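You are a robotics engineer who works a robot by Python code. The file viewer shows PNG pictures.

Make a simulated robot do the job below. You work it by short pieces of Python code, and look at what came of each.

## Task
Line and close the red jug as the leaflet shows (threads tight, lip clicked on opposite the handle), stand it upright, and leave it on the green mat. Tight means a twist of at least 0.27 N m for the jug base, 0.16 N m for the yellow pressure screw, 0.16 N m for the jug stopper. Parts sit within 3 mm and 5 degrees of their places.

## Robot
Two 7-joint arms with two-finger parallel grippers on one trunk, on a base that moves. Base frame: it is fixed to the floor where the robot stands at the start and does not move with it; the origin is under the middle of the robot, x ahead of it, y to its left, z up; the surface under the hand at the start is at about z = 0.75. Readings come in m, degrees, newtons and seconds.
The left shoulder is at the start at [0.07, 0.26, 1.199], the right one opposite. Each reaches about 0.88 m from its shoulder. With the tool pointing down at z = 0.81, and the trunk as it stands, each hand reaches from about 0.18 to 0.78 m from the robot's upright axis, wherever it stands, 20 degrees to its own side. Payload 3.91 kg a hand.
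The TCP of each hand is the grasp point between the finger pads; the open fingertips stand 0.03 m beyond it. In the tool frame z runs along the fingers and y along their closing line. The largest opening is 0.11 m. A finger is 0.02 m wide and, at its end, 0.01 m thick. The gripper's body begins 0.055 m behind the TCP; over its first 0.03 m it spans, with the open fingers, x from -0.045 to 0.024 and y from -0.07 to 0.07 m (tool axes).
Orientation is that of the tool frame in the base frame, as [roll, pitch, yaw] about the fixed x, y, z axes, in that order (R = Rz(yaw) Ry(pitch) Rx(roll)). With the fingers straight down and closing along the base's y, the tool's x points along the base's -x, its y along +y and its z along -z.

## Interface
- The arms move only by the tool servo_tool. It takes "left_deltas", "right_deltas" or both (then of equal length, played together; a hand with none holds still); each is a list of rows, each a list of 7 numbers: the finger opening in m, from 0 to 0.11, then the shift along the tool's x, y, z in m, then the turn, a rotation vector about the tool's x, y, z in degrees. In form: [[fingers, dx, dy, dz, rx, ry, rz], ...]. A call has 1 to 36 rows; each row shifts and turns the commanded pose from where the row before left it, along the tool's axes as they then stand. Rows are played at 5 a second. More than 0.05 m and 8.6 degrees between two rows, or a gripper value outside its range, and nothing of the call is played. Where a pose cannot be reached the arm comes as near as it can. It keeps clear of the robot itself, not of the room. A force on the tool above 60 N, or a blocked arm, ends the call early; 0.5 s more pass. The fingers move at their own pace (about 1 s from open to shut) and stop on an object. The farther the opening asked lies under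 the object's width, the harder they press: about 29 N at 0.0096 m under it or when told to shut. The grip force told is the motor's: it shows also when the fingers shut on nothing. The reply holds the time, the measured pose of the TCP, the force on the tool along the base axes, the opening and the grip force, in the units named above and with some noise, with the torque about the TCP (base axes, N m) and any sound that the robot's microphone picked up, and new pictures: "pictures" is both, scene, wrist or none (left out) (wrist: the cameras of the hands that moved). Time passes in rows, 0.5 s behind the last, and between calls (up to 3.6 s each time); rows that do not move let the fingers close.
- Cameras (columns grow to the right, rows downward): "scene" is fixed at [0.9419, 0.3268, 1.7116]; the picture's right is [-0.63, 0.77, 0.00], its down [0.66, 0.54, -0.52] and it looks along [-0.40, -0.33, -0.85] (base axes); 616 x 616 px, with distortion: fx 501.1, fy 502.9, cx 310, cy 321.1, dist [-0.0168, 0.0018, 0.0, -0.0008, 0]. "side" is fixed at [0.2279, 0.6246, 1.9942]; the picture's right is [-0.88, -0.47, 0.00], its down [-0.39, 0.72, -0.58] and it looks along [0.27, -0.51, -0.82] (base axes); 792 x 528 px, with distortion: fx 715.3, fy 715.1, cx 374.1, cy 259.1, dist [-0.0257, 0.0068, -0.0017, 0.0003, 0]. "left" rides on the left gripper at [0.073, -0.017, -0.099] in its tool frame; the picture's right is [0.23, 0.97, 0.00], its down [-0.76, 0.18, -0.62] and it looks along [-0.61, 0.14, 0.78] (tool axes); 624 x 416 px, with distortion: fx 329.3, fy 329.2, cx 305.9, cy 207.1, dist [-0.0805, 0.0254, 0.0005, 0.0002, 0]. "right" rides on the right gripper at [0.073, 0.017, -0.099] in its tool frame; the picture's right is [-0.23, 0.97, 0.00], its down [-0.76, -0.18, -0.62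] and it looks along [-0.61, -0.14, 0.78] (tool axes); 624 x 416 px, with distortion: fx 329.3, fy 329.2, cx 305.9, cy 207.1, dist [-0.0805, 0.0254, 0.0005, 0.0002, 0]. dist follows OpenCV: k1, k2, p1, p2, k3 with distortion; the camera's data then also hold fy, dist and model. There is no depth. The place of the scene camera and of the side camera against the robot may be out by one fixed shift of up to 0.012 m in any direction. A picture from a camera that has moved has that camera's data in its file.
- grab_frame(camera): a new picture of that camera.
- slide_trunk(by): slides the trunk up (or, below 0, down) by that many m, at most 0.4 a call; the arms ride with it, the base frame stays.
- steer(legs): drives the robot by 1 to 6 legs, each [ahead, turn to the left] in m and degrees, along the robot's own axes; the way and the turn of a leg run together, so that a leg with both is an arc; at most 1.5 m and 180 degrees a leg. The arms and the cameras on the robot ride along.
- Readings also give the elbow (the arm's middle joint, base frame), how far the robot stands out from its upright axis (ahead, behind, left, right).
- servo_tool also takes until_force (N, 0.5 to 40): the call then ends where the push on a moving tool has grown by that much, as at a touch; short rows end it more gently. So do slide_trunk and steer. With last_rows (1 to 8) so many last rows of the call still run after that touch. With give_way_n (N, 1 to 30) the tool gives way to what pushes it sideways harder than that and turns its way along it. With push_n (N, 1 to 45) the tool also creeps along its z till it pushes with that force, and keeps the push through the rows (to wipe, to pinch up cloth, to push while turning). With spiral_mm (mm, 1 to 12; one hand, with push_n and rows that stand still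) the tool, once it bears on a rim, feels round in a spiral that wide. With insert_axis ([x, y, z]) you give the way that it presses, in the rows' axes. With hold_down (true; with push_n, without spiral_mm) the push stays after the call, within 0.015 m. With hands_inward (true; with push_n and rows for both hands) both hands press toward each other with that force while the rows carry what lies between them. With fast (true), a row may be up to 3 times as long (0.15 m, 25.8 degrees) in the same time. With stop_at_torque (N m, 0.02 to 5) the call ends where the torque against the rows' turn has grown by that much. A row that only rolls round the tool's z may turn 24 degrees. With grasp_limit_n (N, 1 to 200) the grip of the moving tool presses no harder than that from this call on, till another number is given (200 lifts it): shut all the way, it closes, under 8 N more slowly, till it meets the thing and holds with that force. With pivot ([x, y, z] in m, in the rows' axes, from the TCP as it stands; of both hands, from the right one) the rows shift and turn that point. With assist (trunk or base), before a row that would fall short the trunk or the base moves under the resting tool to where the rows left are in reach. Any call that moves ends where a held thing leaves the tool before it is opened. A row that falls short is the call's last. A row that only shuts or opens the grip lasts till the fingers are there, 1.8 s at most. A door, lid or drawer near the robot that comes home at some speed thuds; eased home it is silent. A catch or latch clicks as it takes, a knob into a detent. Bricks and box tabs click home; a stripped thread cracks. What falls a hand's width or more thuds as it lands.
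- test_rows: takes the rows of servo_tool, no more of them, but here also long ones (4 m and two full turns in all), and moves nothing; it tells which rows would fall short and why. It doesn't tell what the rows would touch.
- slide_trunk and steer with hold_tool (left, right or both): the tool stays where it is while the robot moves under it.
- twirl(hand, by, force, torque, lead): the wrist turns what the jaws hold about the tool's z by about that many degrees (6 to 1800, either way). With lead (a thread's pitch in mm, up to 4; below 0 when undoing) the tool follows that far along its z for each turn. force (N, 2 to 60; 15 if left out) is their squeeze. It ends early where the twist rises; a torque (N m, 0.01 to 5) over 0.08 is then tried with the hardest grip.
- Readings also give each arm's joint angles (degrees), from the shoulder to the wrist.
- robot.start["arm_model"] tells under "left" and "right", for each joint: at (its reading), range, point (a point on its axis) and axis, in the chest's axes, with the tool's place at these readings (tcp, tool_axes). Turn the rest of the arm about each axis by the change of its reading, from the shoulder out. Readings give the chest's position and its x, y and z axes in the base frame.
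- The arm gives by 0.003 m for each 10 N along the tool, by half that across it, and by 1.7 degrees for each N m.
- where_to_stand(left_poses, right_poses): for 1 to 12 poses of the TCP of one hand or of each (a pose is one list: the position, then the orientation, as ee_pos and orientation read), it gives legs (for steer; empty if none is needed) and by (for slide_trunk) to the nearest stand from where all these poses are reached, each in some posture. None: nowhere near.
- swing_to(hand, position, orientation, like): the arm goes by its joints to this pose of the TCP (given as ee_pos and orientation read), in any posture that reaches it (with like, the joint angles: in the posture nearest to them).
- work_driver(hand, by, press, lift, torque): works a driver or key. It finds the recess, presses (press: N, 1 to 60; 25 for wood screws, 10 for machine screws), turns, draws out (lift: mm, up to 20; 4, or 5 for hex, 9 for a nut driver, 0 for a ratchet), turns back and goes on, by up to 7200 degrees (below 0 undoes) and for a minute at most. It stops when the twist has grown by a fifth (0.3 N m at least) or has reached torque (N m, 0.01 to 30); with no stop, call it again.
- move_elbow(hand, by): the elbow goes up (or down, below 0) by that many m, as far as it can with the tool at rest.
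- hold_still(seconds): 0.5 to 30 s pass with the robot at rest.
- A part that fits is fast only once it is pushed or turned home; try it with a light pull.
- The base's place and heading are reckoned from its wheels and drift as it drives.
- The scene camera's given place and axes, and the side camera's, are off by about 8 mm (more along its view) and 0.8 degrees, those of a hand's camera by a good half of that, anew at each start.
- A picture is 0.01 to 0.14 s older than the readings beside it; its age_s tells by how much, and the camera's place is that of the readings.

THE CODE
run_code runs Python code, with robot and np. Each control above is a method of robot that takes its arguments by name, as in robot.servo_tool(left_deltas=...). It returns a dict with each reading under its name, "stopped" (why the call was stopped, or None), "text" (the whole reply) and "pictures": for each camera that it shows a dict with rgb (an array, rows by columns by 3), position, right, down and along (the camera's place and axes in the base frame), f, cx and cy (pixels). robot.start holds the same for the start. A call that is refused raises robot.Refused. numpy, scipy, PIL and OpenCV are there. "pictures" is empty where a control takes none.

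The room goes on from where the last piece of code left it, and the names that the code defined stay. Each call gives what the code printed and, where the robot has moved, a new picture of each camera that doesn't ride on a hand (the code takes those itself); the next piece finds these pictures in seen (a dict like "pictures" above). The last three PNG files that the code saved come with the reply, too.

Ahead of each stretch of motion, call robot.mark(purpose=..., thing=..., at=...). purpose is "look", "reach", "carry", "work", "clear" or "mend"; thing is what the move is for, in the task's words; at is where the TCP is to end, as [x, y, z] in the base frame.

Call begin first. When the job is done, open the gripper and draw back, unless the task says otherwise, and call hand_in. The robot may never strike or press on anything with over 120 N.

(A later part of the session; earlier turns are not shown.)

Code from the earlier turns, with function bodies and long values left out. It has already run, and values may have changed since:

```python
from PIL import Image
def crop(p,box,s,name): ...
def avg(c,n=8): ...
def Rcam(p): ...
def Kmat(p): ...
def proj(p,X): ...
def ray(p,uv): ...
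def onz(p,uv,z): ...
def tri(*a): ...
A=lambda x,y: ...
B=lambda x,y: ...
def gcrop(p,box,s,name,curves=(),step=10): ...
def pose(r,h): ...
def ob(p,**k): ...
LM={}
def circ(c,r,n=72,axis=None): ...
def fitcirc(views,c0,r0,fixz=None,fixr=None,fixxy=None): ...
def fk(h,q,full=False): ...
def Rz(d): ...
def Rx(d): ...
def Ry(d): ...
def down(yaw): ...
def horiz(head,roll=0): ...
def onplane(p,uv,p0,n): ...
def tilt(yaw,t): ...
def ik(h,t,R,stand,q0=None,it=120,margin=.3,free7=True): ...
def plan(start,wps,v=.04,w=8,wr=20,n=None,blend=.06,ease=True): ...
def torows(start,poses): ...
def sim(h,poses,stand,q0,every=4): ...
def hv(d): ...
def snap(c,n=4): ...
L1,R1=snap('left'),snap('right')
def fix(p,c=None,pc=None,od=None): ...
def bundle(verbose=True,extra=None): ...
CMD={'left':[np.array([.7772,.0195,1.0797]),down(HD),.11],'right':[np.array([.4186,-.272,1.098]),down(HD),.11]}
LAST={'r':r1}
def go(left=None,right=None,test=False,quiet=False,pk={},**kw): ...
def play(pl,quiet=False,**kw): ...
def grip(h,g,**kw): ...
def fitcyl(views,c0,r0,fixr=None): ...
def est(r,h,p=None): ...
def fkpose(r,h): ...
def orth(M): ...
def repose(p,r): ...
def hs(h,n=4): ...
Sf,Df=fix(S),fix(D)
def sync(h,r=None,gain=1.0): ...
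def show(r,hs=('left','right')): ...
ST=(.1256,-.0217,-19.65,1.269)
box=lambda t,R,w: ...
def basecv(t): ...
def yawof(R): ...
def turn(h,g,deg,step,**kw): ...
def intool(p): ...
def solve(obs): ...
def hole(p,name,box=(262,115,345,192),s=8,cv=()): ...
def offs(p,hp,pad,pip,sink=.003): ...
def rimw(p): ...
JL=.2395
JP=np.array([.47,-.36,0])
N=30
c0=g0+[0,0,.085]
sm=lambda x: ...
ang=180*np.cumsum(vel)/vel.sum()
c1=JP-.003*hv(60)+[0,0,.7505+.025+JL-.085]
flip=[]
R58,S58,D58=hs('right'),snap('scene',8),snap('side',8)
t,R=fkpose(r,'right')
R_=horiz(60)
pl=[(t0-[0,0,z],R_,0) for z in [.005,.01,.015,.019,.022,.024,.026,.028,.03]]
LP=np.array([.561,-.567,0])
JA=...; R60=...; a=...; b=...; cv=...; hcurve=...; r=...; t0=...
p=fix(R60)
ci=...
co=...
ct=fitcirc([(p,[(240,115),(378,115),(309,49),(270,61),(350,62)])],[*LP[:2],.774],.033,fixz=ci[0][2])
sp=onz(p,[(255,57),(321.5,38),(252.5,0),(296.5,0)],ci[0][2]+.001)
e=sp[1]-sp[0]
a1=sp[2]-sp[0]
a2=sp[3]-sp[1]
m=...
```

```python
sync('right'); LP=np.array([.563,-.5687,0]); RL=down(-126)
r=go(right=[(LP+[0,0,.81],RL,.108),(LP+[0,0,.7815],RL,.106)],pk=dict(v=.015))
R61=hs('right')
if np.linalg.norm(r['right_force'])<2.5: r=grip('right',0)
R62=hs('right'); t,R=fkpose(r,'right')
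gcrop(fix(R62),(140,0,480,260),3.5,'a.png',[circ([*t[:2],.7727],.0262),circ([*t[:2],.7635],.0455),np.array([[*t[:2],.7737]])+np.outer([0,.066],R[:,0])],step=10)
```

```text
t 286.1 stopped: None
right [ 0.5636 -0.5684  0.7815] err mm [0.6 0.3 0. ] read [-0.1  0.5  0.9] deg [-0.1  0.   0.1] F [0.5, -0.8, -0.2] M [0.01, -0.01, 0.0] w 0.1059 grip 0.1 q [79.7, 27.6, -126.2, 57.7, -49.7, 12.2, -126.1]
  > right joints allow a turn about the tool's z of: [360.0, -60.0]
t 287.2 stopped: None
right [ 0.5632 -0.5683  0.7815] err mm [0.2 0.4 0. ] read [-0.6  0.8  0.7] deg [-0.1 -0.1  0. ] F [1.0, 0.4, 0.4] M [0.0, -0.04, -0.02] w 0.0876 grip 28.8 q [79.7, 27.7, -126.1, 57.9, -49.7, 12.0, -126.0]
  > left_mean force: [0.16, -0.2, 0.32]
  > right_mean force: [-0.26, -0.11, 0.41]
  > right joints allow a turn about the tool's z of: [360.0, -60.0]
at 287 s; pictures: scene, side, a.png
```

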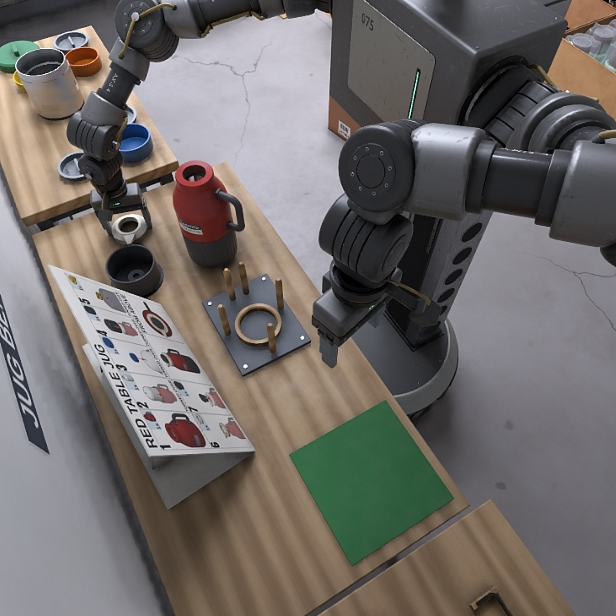

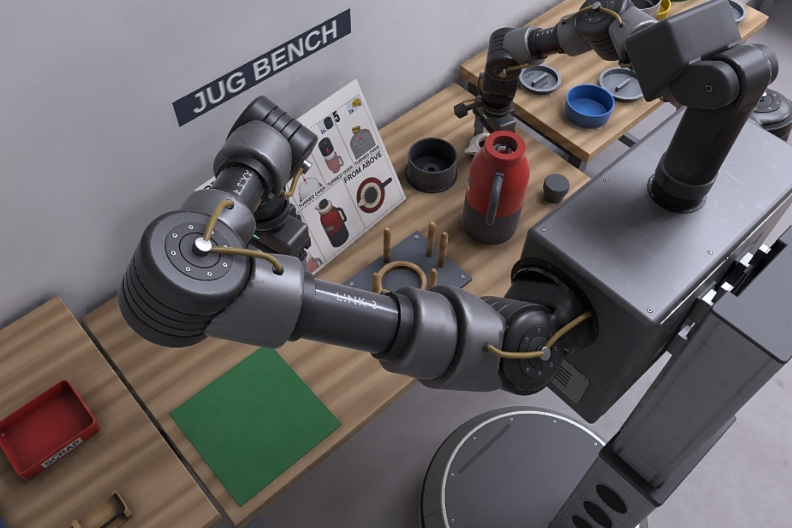

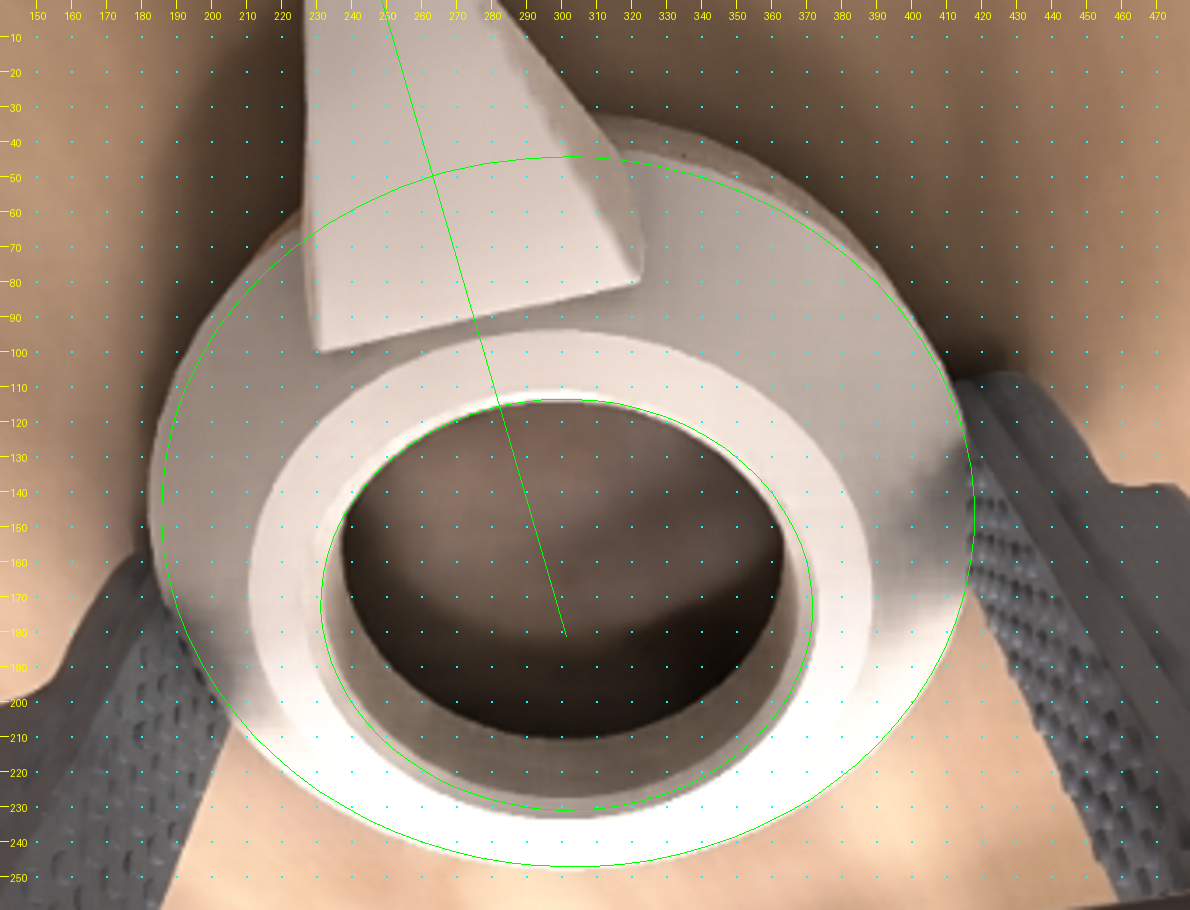

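```python
JF=np.array([.472,-.3605,0]); YJ=105.9
robot.mark(purpose='carry',thing='lip',at=[float(JF[0]),float(JF[1]),1.017])
t0=CMD['right'][0].copy()
wr=[(t0+[0,0,.04],down(-130),0),([.545,-.52,1.0,][:3],down(-190),0),([.51,-.44,1.062],down(-228),0),(JF+[0,0,1.064],down(YJ),0),(JF+[0,0,1.042],down(YJ),0)]
go(right=wr,test=True,pk=dict(v=.03))
r=go(right=wr,pk=dict(v=.03))
R63,S63,D63=hs('right'),snap('scene',8),snap('side',8); t,R=fkpose(r,'right')
cv=[circ([*t[:2],.9985],.0245),circ([*t[:2],.9745],.0192)]
q=fix(R63); gcrop(q,(140,0,480,290),3.5,'a.png',cv+[hcurve(np.r_[t[:2],0],104.7)],step=10)
cv=[circ([*JA[:2],t[2]-.0088],.0265),circ([*JA[:2],t[2]-.031],.044),circ([*JA[:2],.9785],.04)]
a=gcrop(fix(S63),(155,130,235,210),8,'b.png',cv); b=gcrop(fix(D63),(465,95,545,175),8,'b.png',cv)
Image.fromarray(np.hstack([np.array(a),np.array(b)])).save('b.png')
```

```text
20 rows every row is in reach
t 291.6 stopped: None
right [ 0.4711 -0.3589  1.0417] err mm [-0.9  1.6 -0.3] read [-2.3 -0.2 -1.5] deg [ 0.  -0.2  0.3] F [0.6, -0.5, -1.6] M [0.03, 0.0, -0.03] w 0.0876 grip 28.7 q [111.7, 29.5, -113.8, 124.3, -69.0, 8.3, 56.6]
  > right joints allow a turn about the tool's z of: [110.0, -230.0]
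at 292 s; pictures: scene, side, a.png, b.png
```

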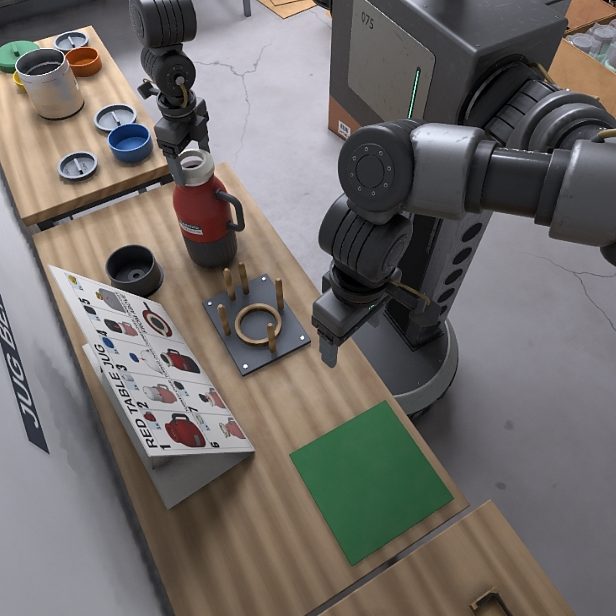

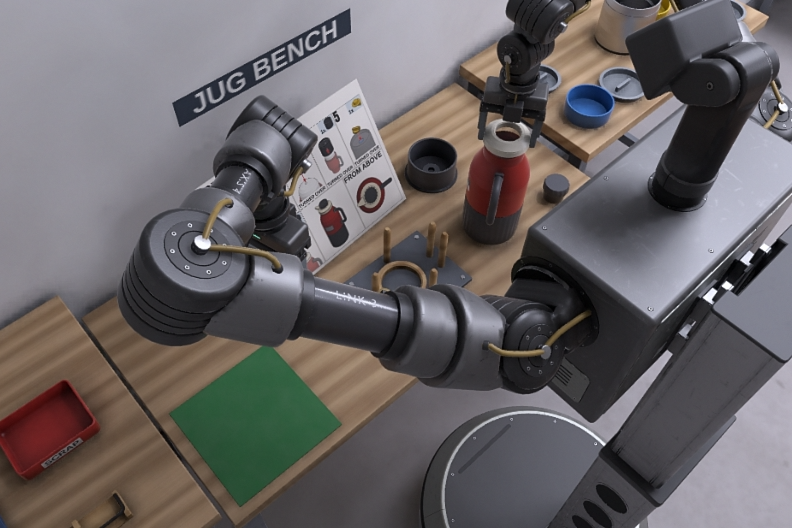

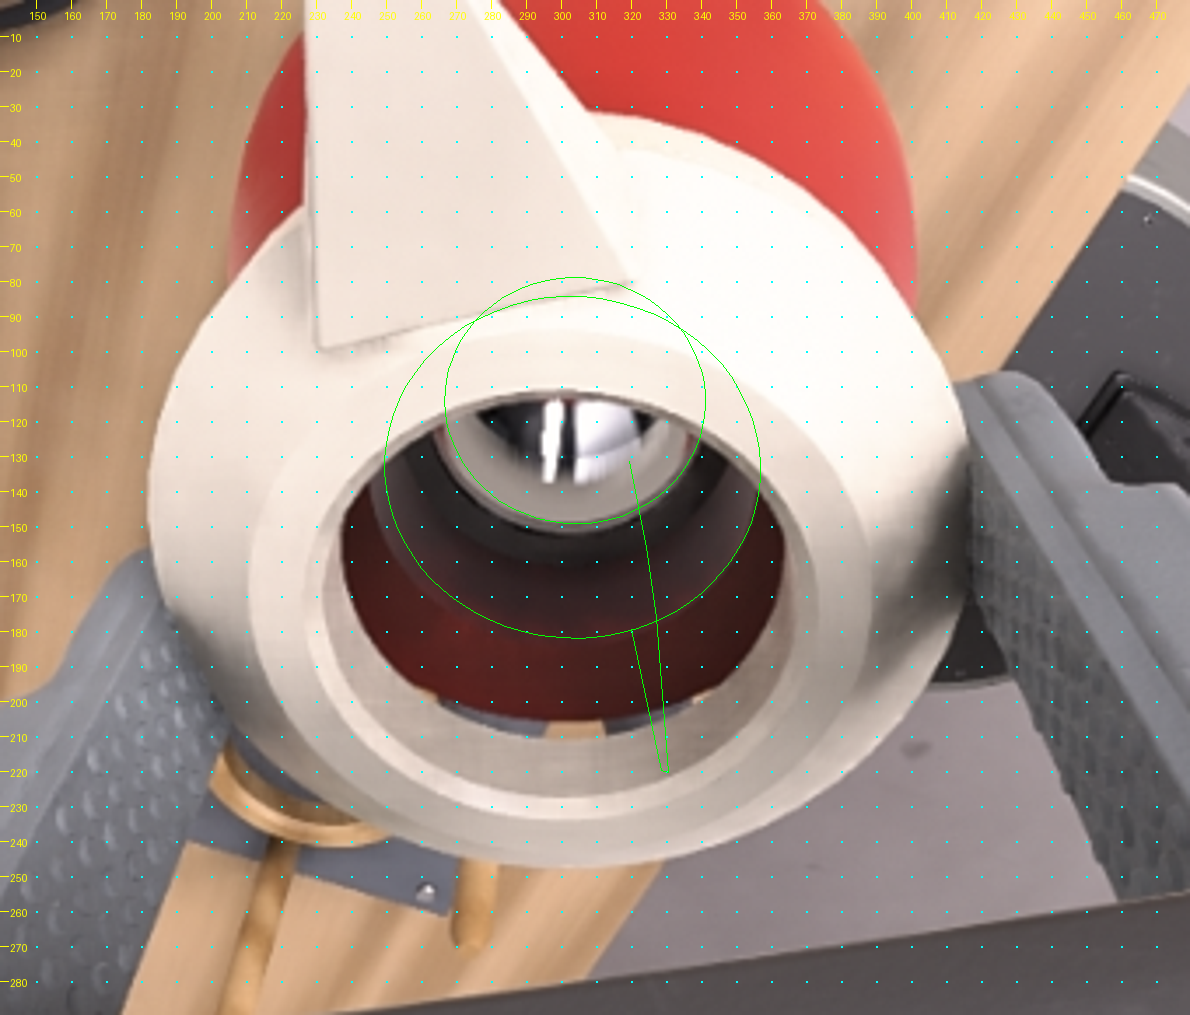

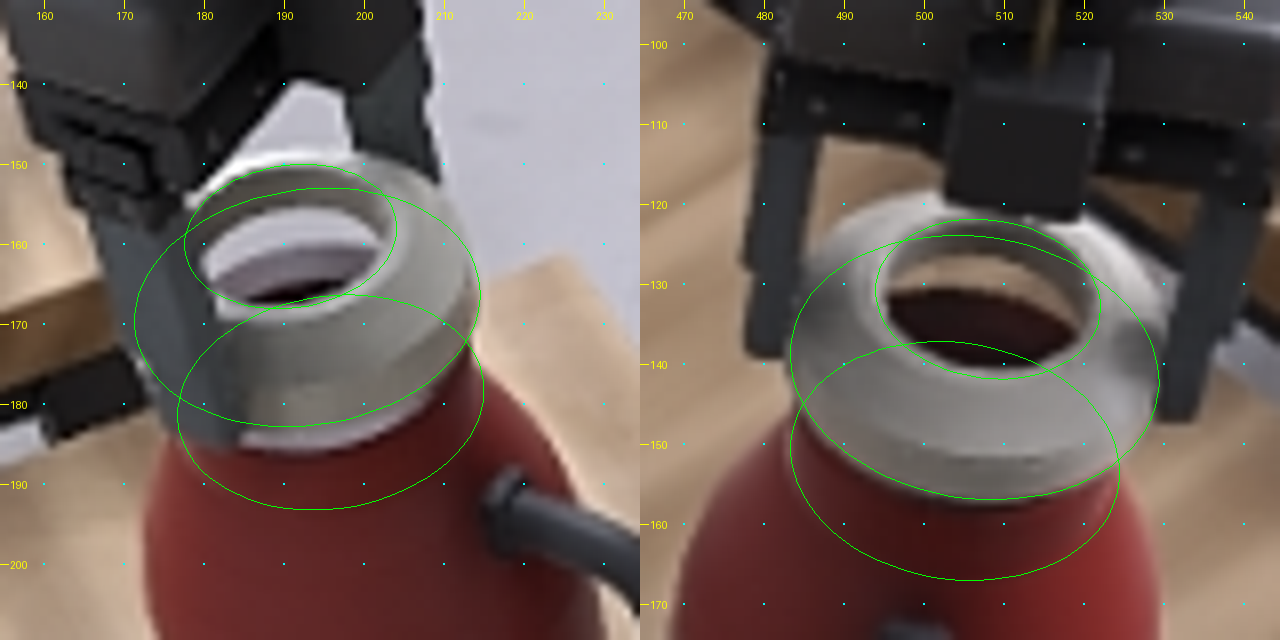

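```python
sync('right'); R_=down(YJ); t1=t+R_@[-.001,-.001,0]
r=play({'right':[(np.r_[t1[:2],z],R_,0) for z in [1.038,1.034,1.031]+list(np.arange(1.029,1.0125,-.002))]},until_force=4)
R64=hs('right'); t,R=fkpose(r,'right')
gcrop(fix(R64),(140,0,480,290),3.5,'a.png',[circ([*t[:2],.9985],.0245)],step=10)
```

```text
t 294.3 stopped: stopped in row 11 (right hand): the force on the tool changed by as much as was asked; the commanded pose now lies on the row's line, as far along as the tool got
right [ 0.4713 -0.3576  1.0198] err mm [-0.5  0.1  6.8] read [ 0.5 -2.2  5.4] deg [-0.   0.1 -0.3] F [-1.7, -0.6, -0.9] M [-0.04, 0.21, 0.02] w 0.0876 grip 29.2 q [108.7, 28.9, -114.6, 123.3, -68.5, 5.6, 56.6]
  > right joints allow a turn about the tool's z of: [110.0, -230.0]
  > heard: snap
  > stopped in row 11 (right hand): the force on the tool changed by as much as was asked; the commanded pose now lies on the row's line, as far along as the tool got
at 294 s; pictures: scene, side, a.png
```

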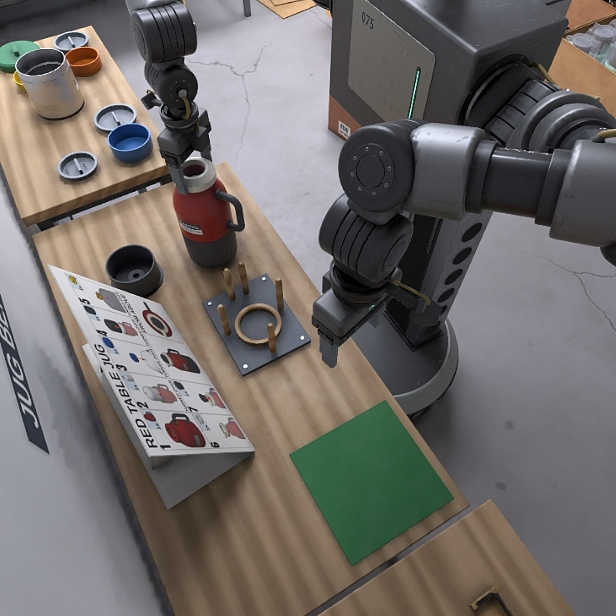

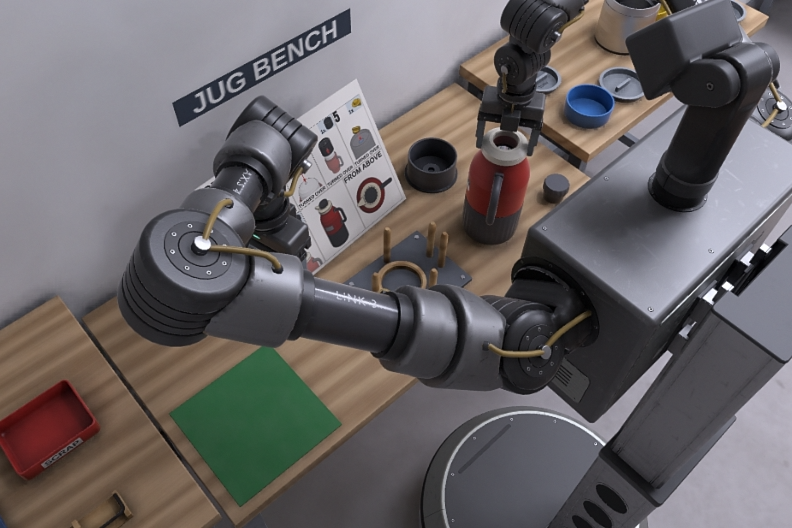

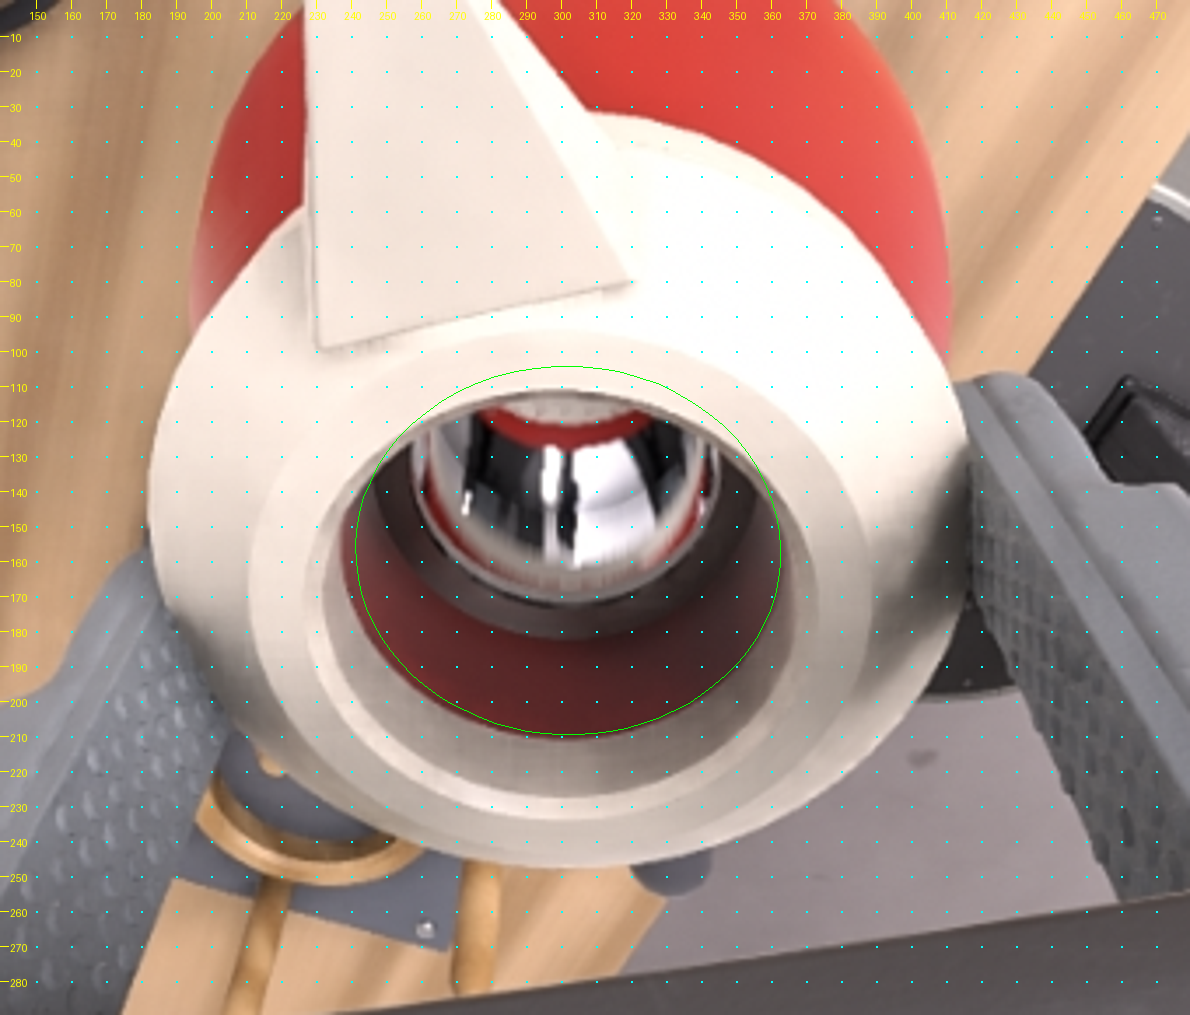

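```python
import inspect
ps=snap('scene',4); pd=snap('side',4); pr=hs('right')
Image.fromarray(ps['rgb']).resize((1232,1232),Image.BICUBIC).save('a.png')
Image.fromarray(pd['rgb']).resize((1584,1056),Image.BICUBIC).save('b.png')
Image.fromarray(pr['rgb']).resize((1248,832),Image.BICUBIC).save('c.png')
```

```text
at 294 s; pictures: a.png, b.png, c.png
```

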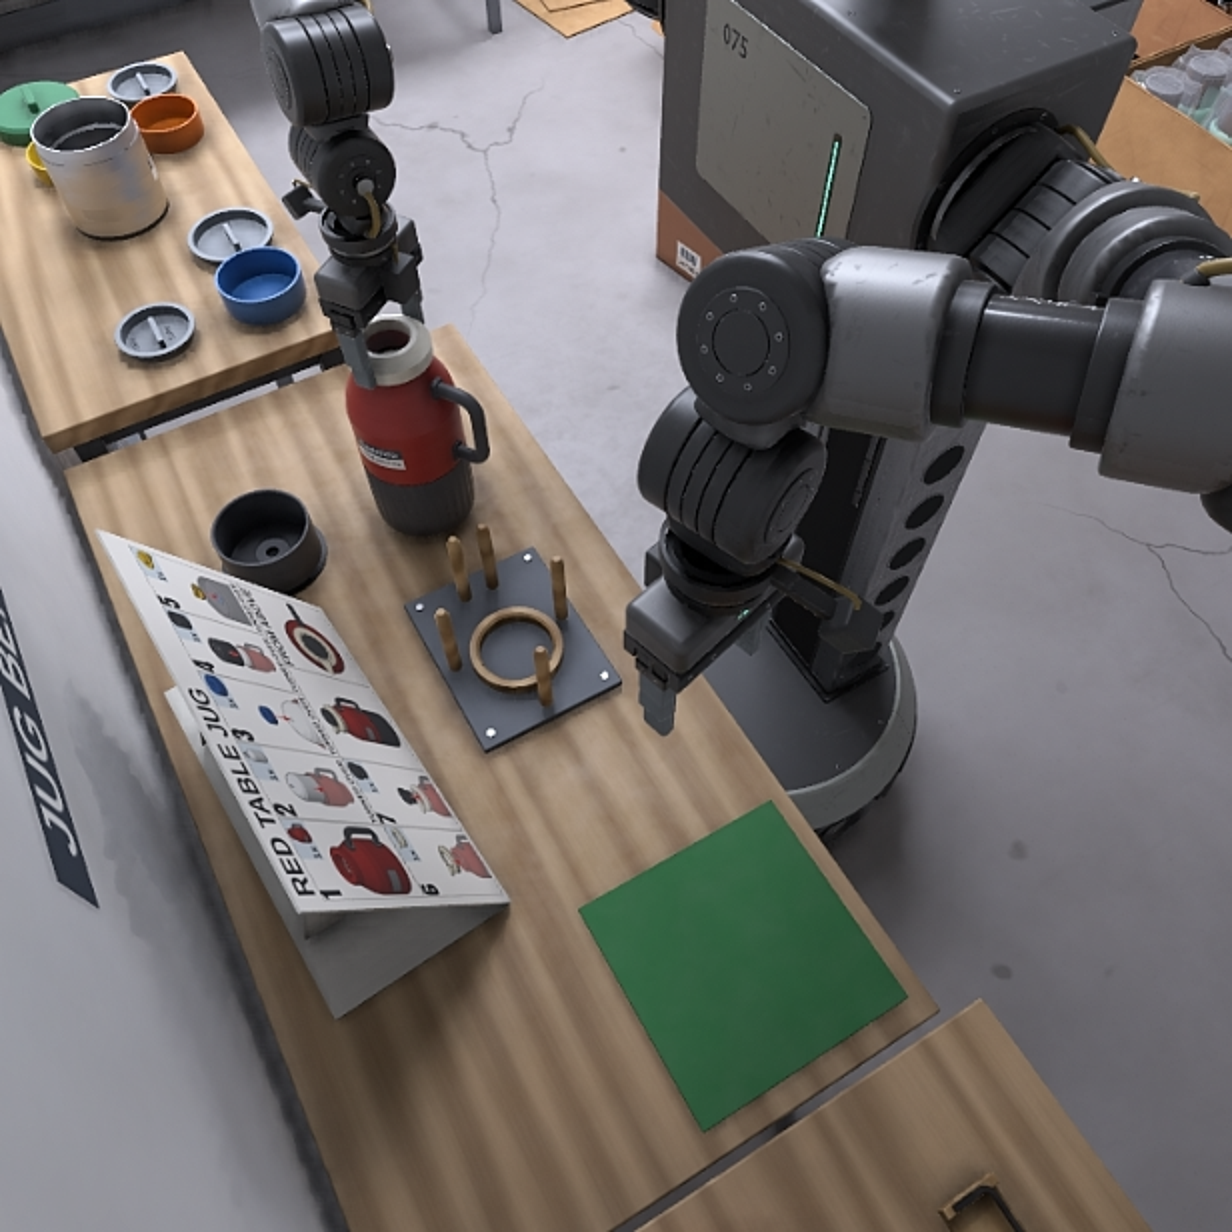

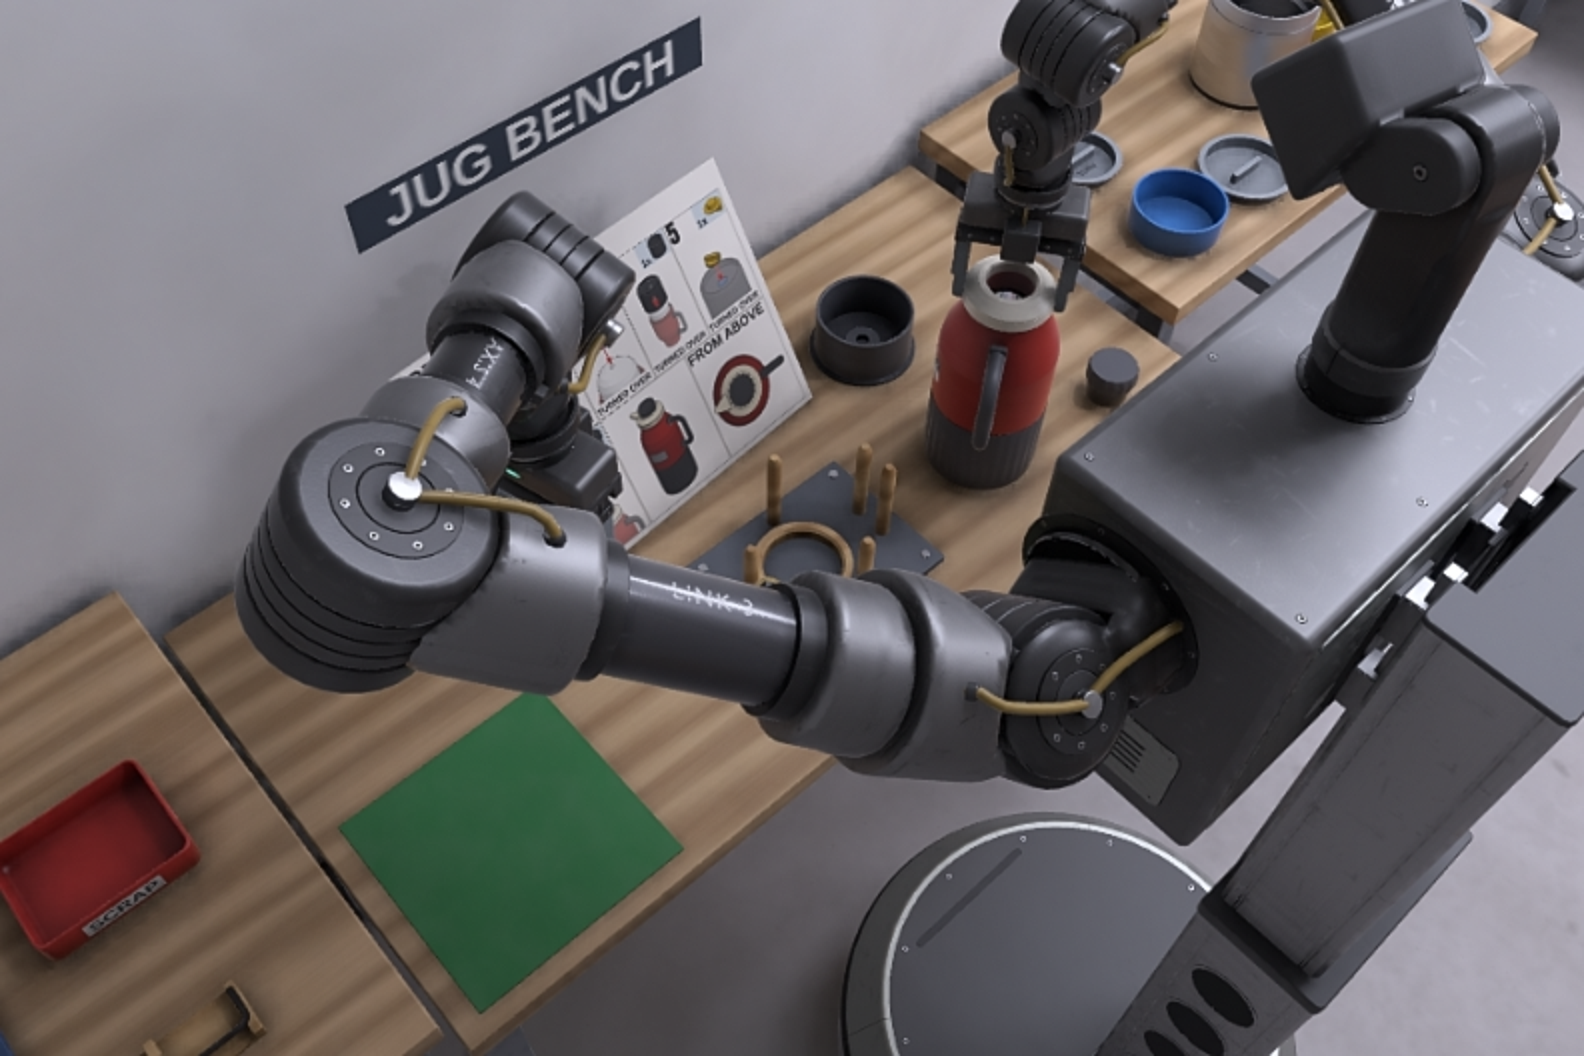

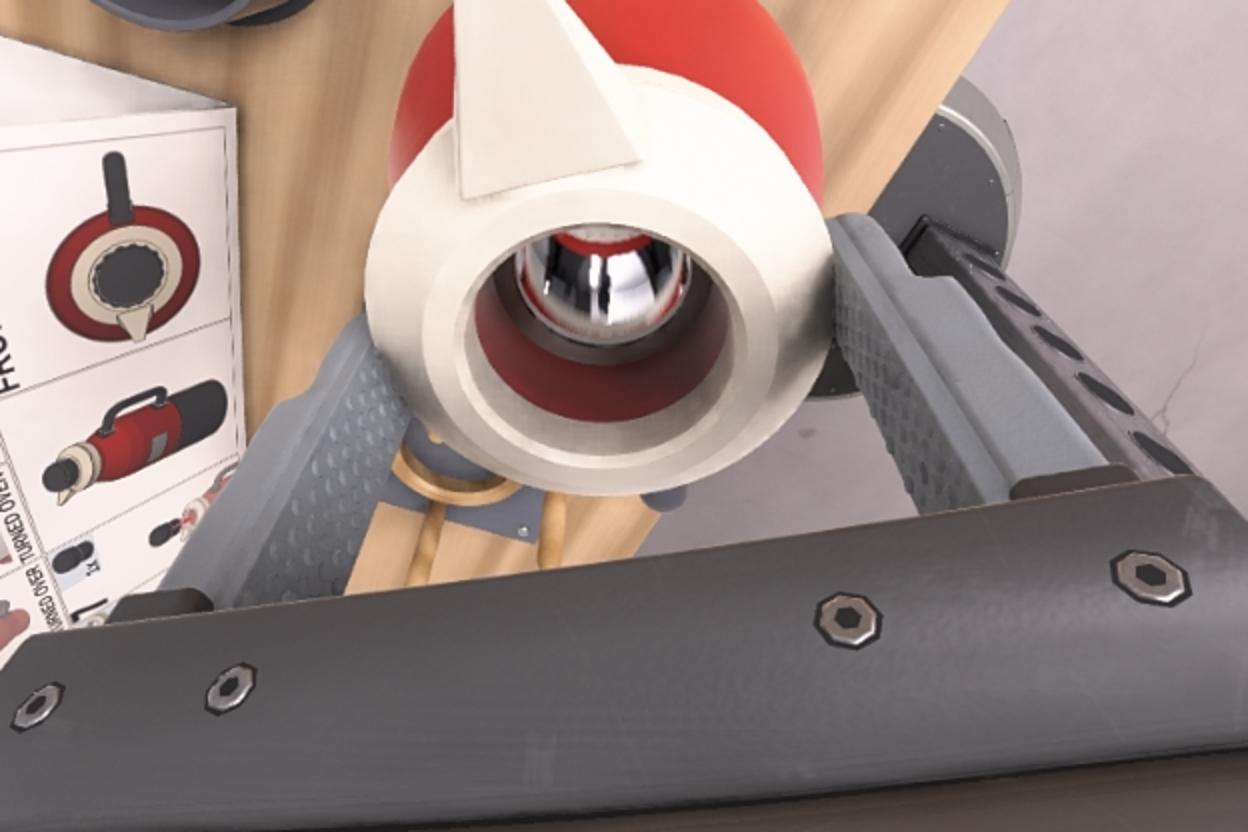

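```python
robot.mark(purpose='work',thing='lip',at=[0.4715,-0.358,1.019])
t0=CMD['right'][0].copy(); R0=CMD['right'][1].copy()
r=play({'right':[(t0+[0,0,-.001*k],R0,0) for k in (1,2,3,4,5,5,5)]},until_force=16)
```

```text
t 295.9 stopped: None
right [ 0.4715 -0.3597  1.0194] err mm [ 0.1 -1.7  4.9] read [ 0.8 -1.8  3.9] deg [-0.1 -0.   0.1] F [-2.9, -4.0, 10.7] M [-0.04, 0.25, 0.01] w 0.0876 grip 28.3 q [108.6, 28.8, -114.6, 123.1, -68.6, 5.6, 56.4]
  > left_mean force: [-0.19, 0.36, -0.33]
  > right_mean force: [-2.03, -2.94, 10.38]
  > right joints allow a turn about the tool's z of: [110.0, -230.0]
at 296 s; pictures: scene, side
```

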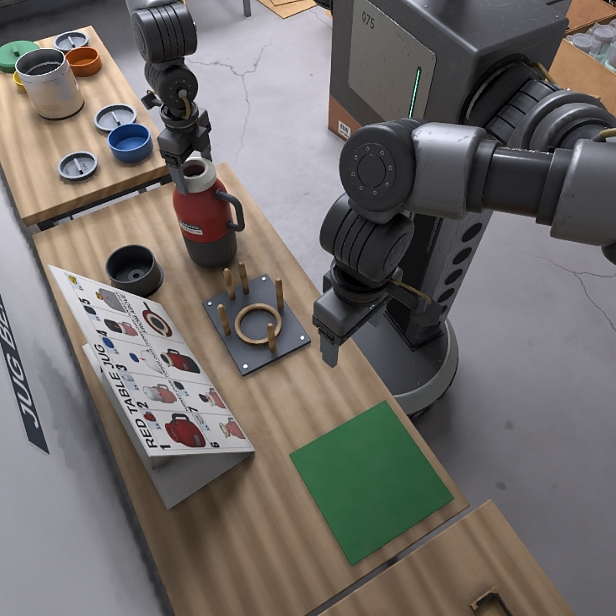

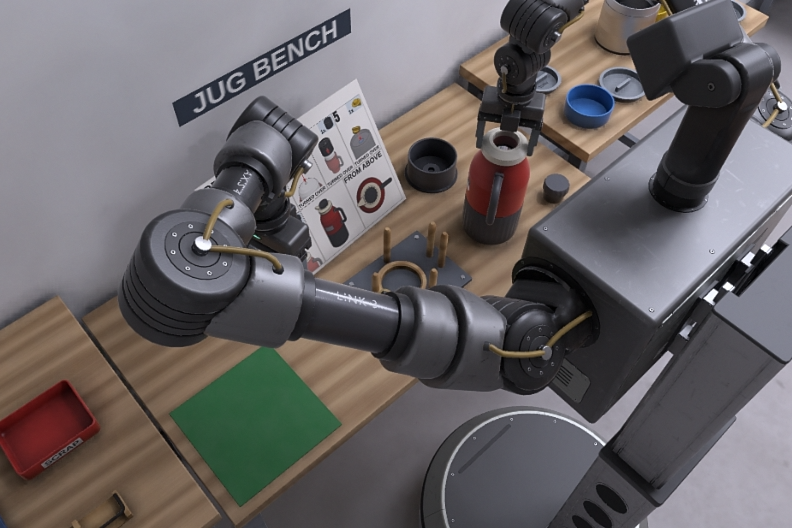

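```python
robot.mark(purpose='work',thing='lip',at=[0.4715,-0.358,1.021])
r=play({'right':[(t0+[0,0,.001*k],R0,0) for k in (-3,-1,.5,1.7,1.7,1.7,1.7,1.7)]})
```

```text
t 297.6 stopped: None
right [ 0.4722 -0.3591  1.0197] err mm [ 0.8 -1.  -1.5] read [ 1.3 -2.  -2.7] deg [-0.  -0.1  0.1] F [-0.3, 0.0, -5.7] M [-0.03, 0.15, -0.01] w 0.0876 grip 29.0 q [108.7, 28.9, -114.5, 123.4, -68.6, 5.5, 56.6]
  > left_mean force: [-0.02, 0.02, 0.11]
  > right_mean force: [-0.47, -0.16, -5.5]
  > right joints allow a turn about the tool's z of: [110.0, -230.0]
at 298 s; pictures: scene, side
```

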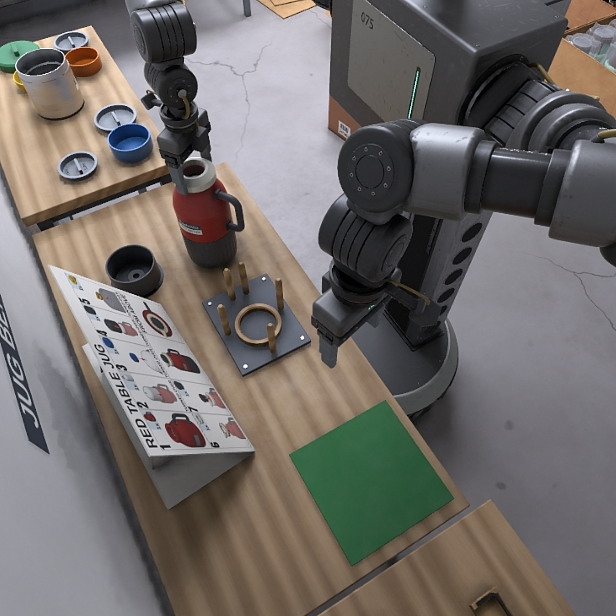

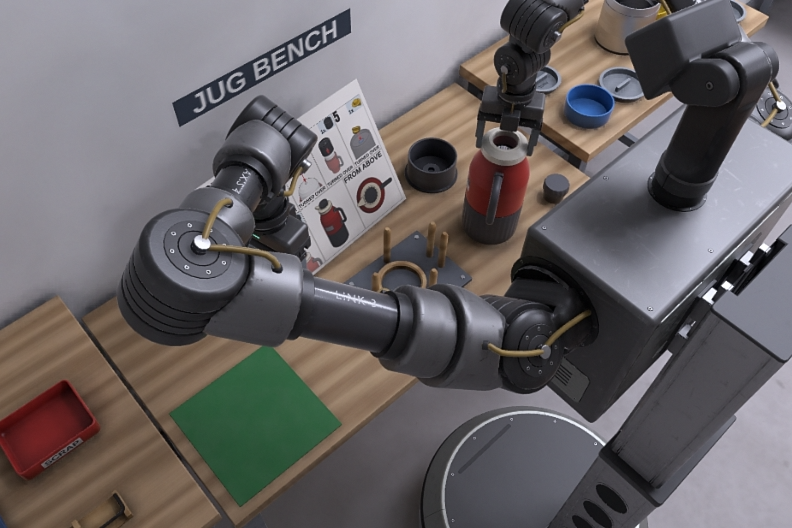

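```python
pd=fix(snap('side',8))
S=LM['stop']
gcrop(pd,(530,160,585,215),16,'a.png',[circ(S,.027),circ(np.r_[S[:2],.7505],.021),circ(np.r_[S[:2],.7775],.027)],step=5)
im=np.asarray(Image.fromarray(pd['rgb']).crop((530,160,585,215)).resize((880,880),Image.BICUBIC)).astype(float)
Image.fromarray(np.clip(im*2.4,0,255).astype('uint8')).save('b.png')
q0=np.array(LAST['r']['right_joint angles'])
wp=[(t0+[0,0,.05],down(112),.106),(np.r_[S[:2]+[.003,0],1.05],down(150),.095),(np.r_[S[:2]+[.003,0],.875],down(190),.085)]
pl=go(right=wp,test=True)
sim('right',pl['right'],ST,q0,every=1)
```

```text
13 rows every row is in reach
0 [ 0.471 -0.359  1.03 ] 0.0 [ 110.   29. -114.  124.  -69.    7.   56.] elbow [ 0.36 -0.55  1.38] j5 [ 0.46 -0.36  1.3 ]
1 [ 0.468 -0.363  1.054] 0.0 [ 113.   30. -113.  125.  -70.   10.   51.] elbow [ 0.35 -0.55  1.39] j5 [ 0.45 -0.36  1.32]
2 [ 0.455 -0.383  1.065] 0.0 [ 115.   34. -113.  127.  -71.   12.   42.] elbow [ 0.33 -0.57  1.4 ] j5 [ 0.44 -0.38  1.33]
3 [ 0.436 -0.412  1.062] 0.0 [ 116.   40. -115.  129.  -71.   11.   31.] elbow [ 0.3  -0.59  1.4 ] j5 [ 0.42 -0.41  1.33]
4 [ 0.416 -0.443  1.058] 0.0 [ 117.   45. -117.  131.  -73.   10.   18.] elbow [ 0.26 -0.61  1.39] j5 [ 0.4  -0.44  1.32]
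5 [ 0.397 -0.472  1.053] 0.0 [ 118.   51. -119.  131.  -74.    9.    5.] elbow [ 0.23 -0.63  1.38] j5 [ 0.39 -0.47  1.32]
6 [ 0.382 -0.495  1.042] 0.0 [ 118.   56. -121.  131.  -75.    7.   -8.] elbow [ 0.21 -0.64  1.37] j5 [ 0.37 -0.49  1.31]
7 [ 0.378 -0.502  1.014] 0.0 [ 114.   57. -122.  130.  -73.    3.  -18.] elbow [ 0.21 -0.65  1.35] j5 [ 0.37 -0.5   1.28]
8 [ 0.377 -0.503  0.98 ] 0.0 [ 109.   56. -124.  128.  -70.   -2.  -28.] elbow [ 0.21 -0.65  1.33] j5 [ 0.38 -0.5   1.25]
9 [ 0.377 -0.503  0.945] 0.0 [ 104.   55. -125.  125.  -66.   -7.  -38.] elbow [ 0.22 -0.65  1.31] j5 [ 0.38 -0.51  1.21]
10 [ 0.377 -0.503  0.91 ] 0.0 [  99.   54. -126.  122.  -62.  -10.  -48.] elbow [ 0.23 -0.65  1.29] j5 [ 0.39 -0.51  1.18]
11 [ 0.377 -0.503  0.884] 0.0 [  95.   53. -127.  120.  -59.  -13.  -56.] elbow [ 0.24 -0.65  1.27] j5 [ 0.39 -0.52  1.15]
12 [ 0.377 -0.503  0.875] 0.0 [  94.   53. -128.  119.  -58.  -14.  -59.] elbow [ 0.24 -0.64  1.27] j5 [ 0.39 -0.52  1.14]
at 298 s; pictures: scene, side, a.png, b.png
```

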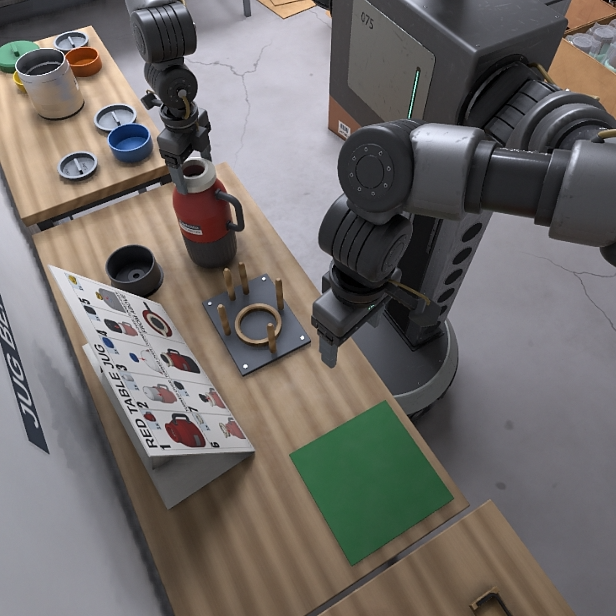

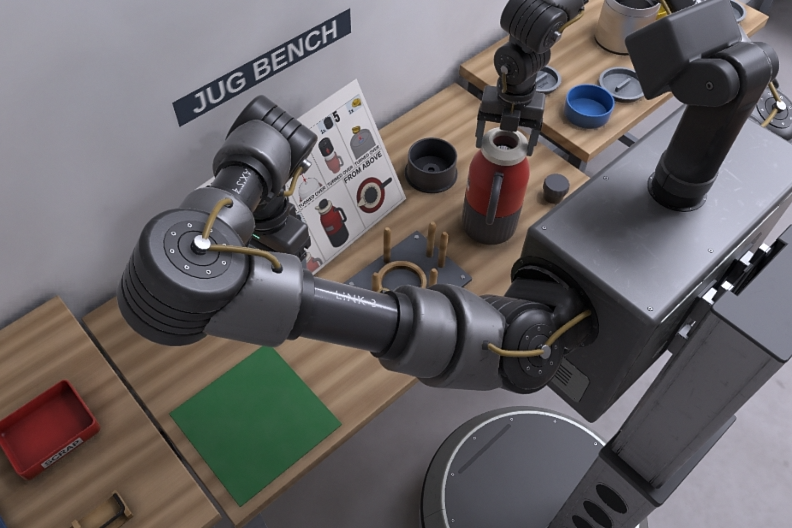

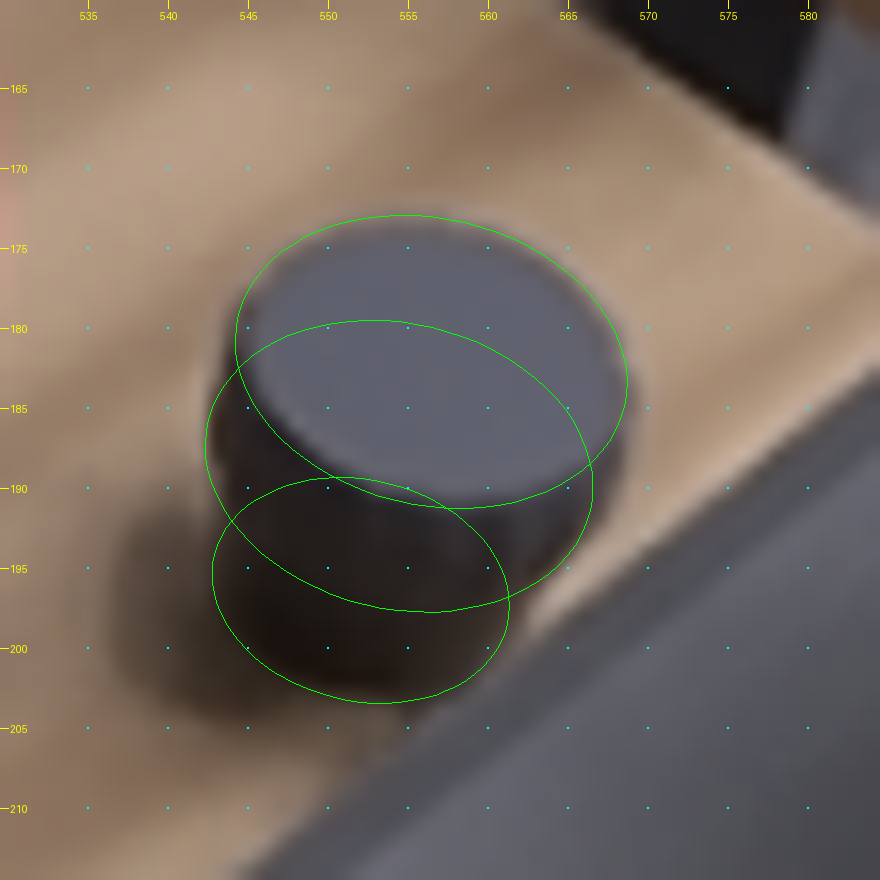

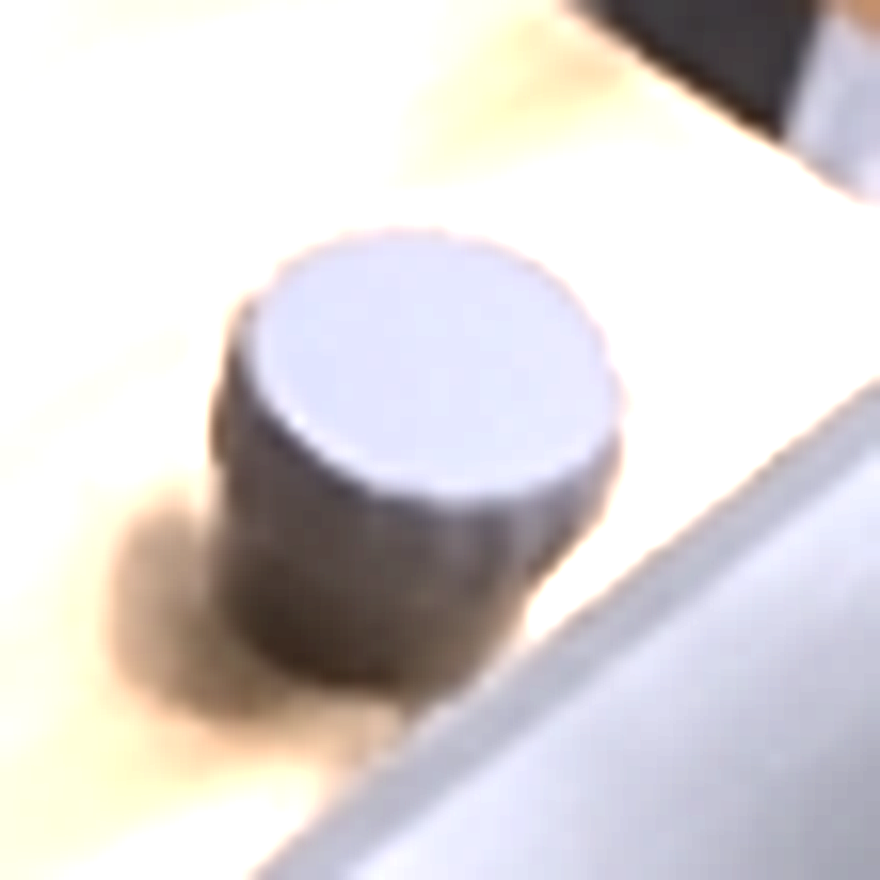

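```python
robot.mark(purpose='clear',thing='lip',at=[0.4715,-0.358,1.06])
r=play({'right':[(t0,R0,0),(t0,R0,.106)]})
if r['right_width']>.1:
    robot.mark(purpose='reach',thing='jug stopper',at=[0.377,-0.503,0.812])
    wp=[(t0+[0,0,.055],down(112),.106),(np.r_[S[:2]+[.008,.005],1.04],down(153),.095),(np.r_[S[:2]+[.003,0],.868],down(192),.085)]
    r=go(right=wp)
    pr=fix(hs('right',6)); P1=pr
    gcrop(pr,(0,0,624,416),2,'a.png',[circ(S,.027),circ(np.r_[S[:2],.7505],.021)],step=20)
```

```text
t 298.3 stopped: None
right [ 0.47   -0.3586  1.0204] err mm [-1.4 -0.6  0.9] read [-0.3  0.1  0.6] deg [-0.1 -0.1  0. ] F [0.2, 0.2, 0.0] M [-0.03, 0.01, -0.02] w 0.1064 grip 0.1 q [108.7, 28.9, -114.4, 123.4, -68.7, 5.6, 56.7]
  > right joints allow a turn about the tool's z of: [110.0, -230.0]
t 301.5 stopped: None
right [ 0.3785 -0.5037  0.8683] err mm [ 1.1 -0.9  0.3] read [ 0.9  0.  -0.4] deg [ 0.  -0.1  0.1] F [0.2, -0.7, 0.5] M [0.0, 0.01, 0.02] w 0.0854 grip 0.0 q [90.6, 53.8, -123.7, 117.4, -59.6, -14.3, -62.2]
  > right joints allow a turn about the tool's z of: [230.0, -110.0]
at 302 s; pictures: scene, side, a.png
```

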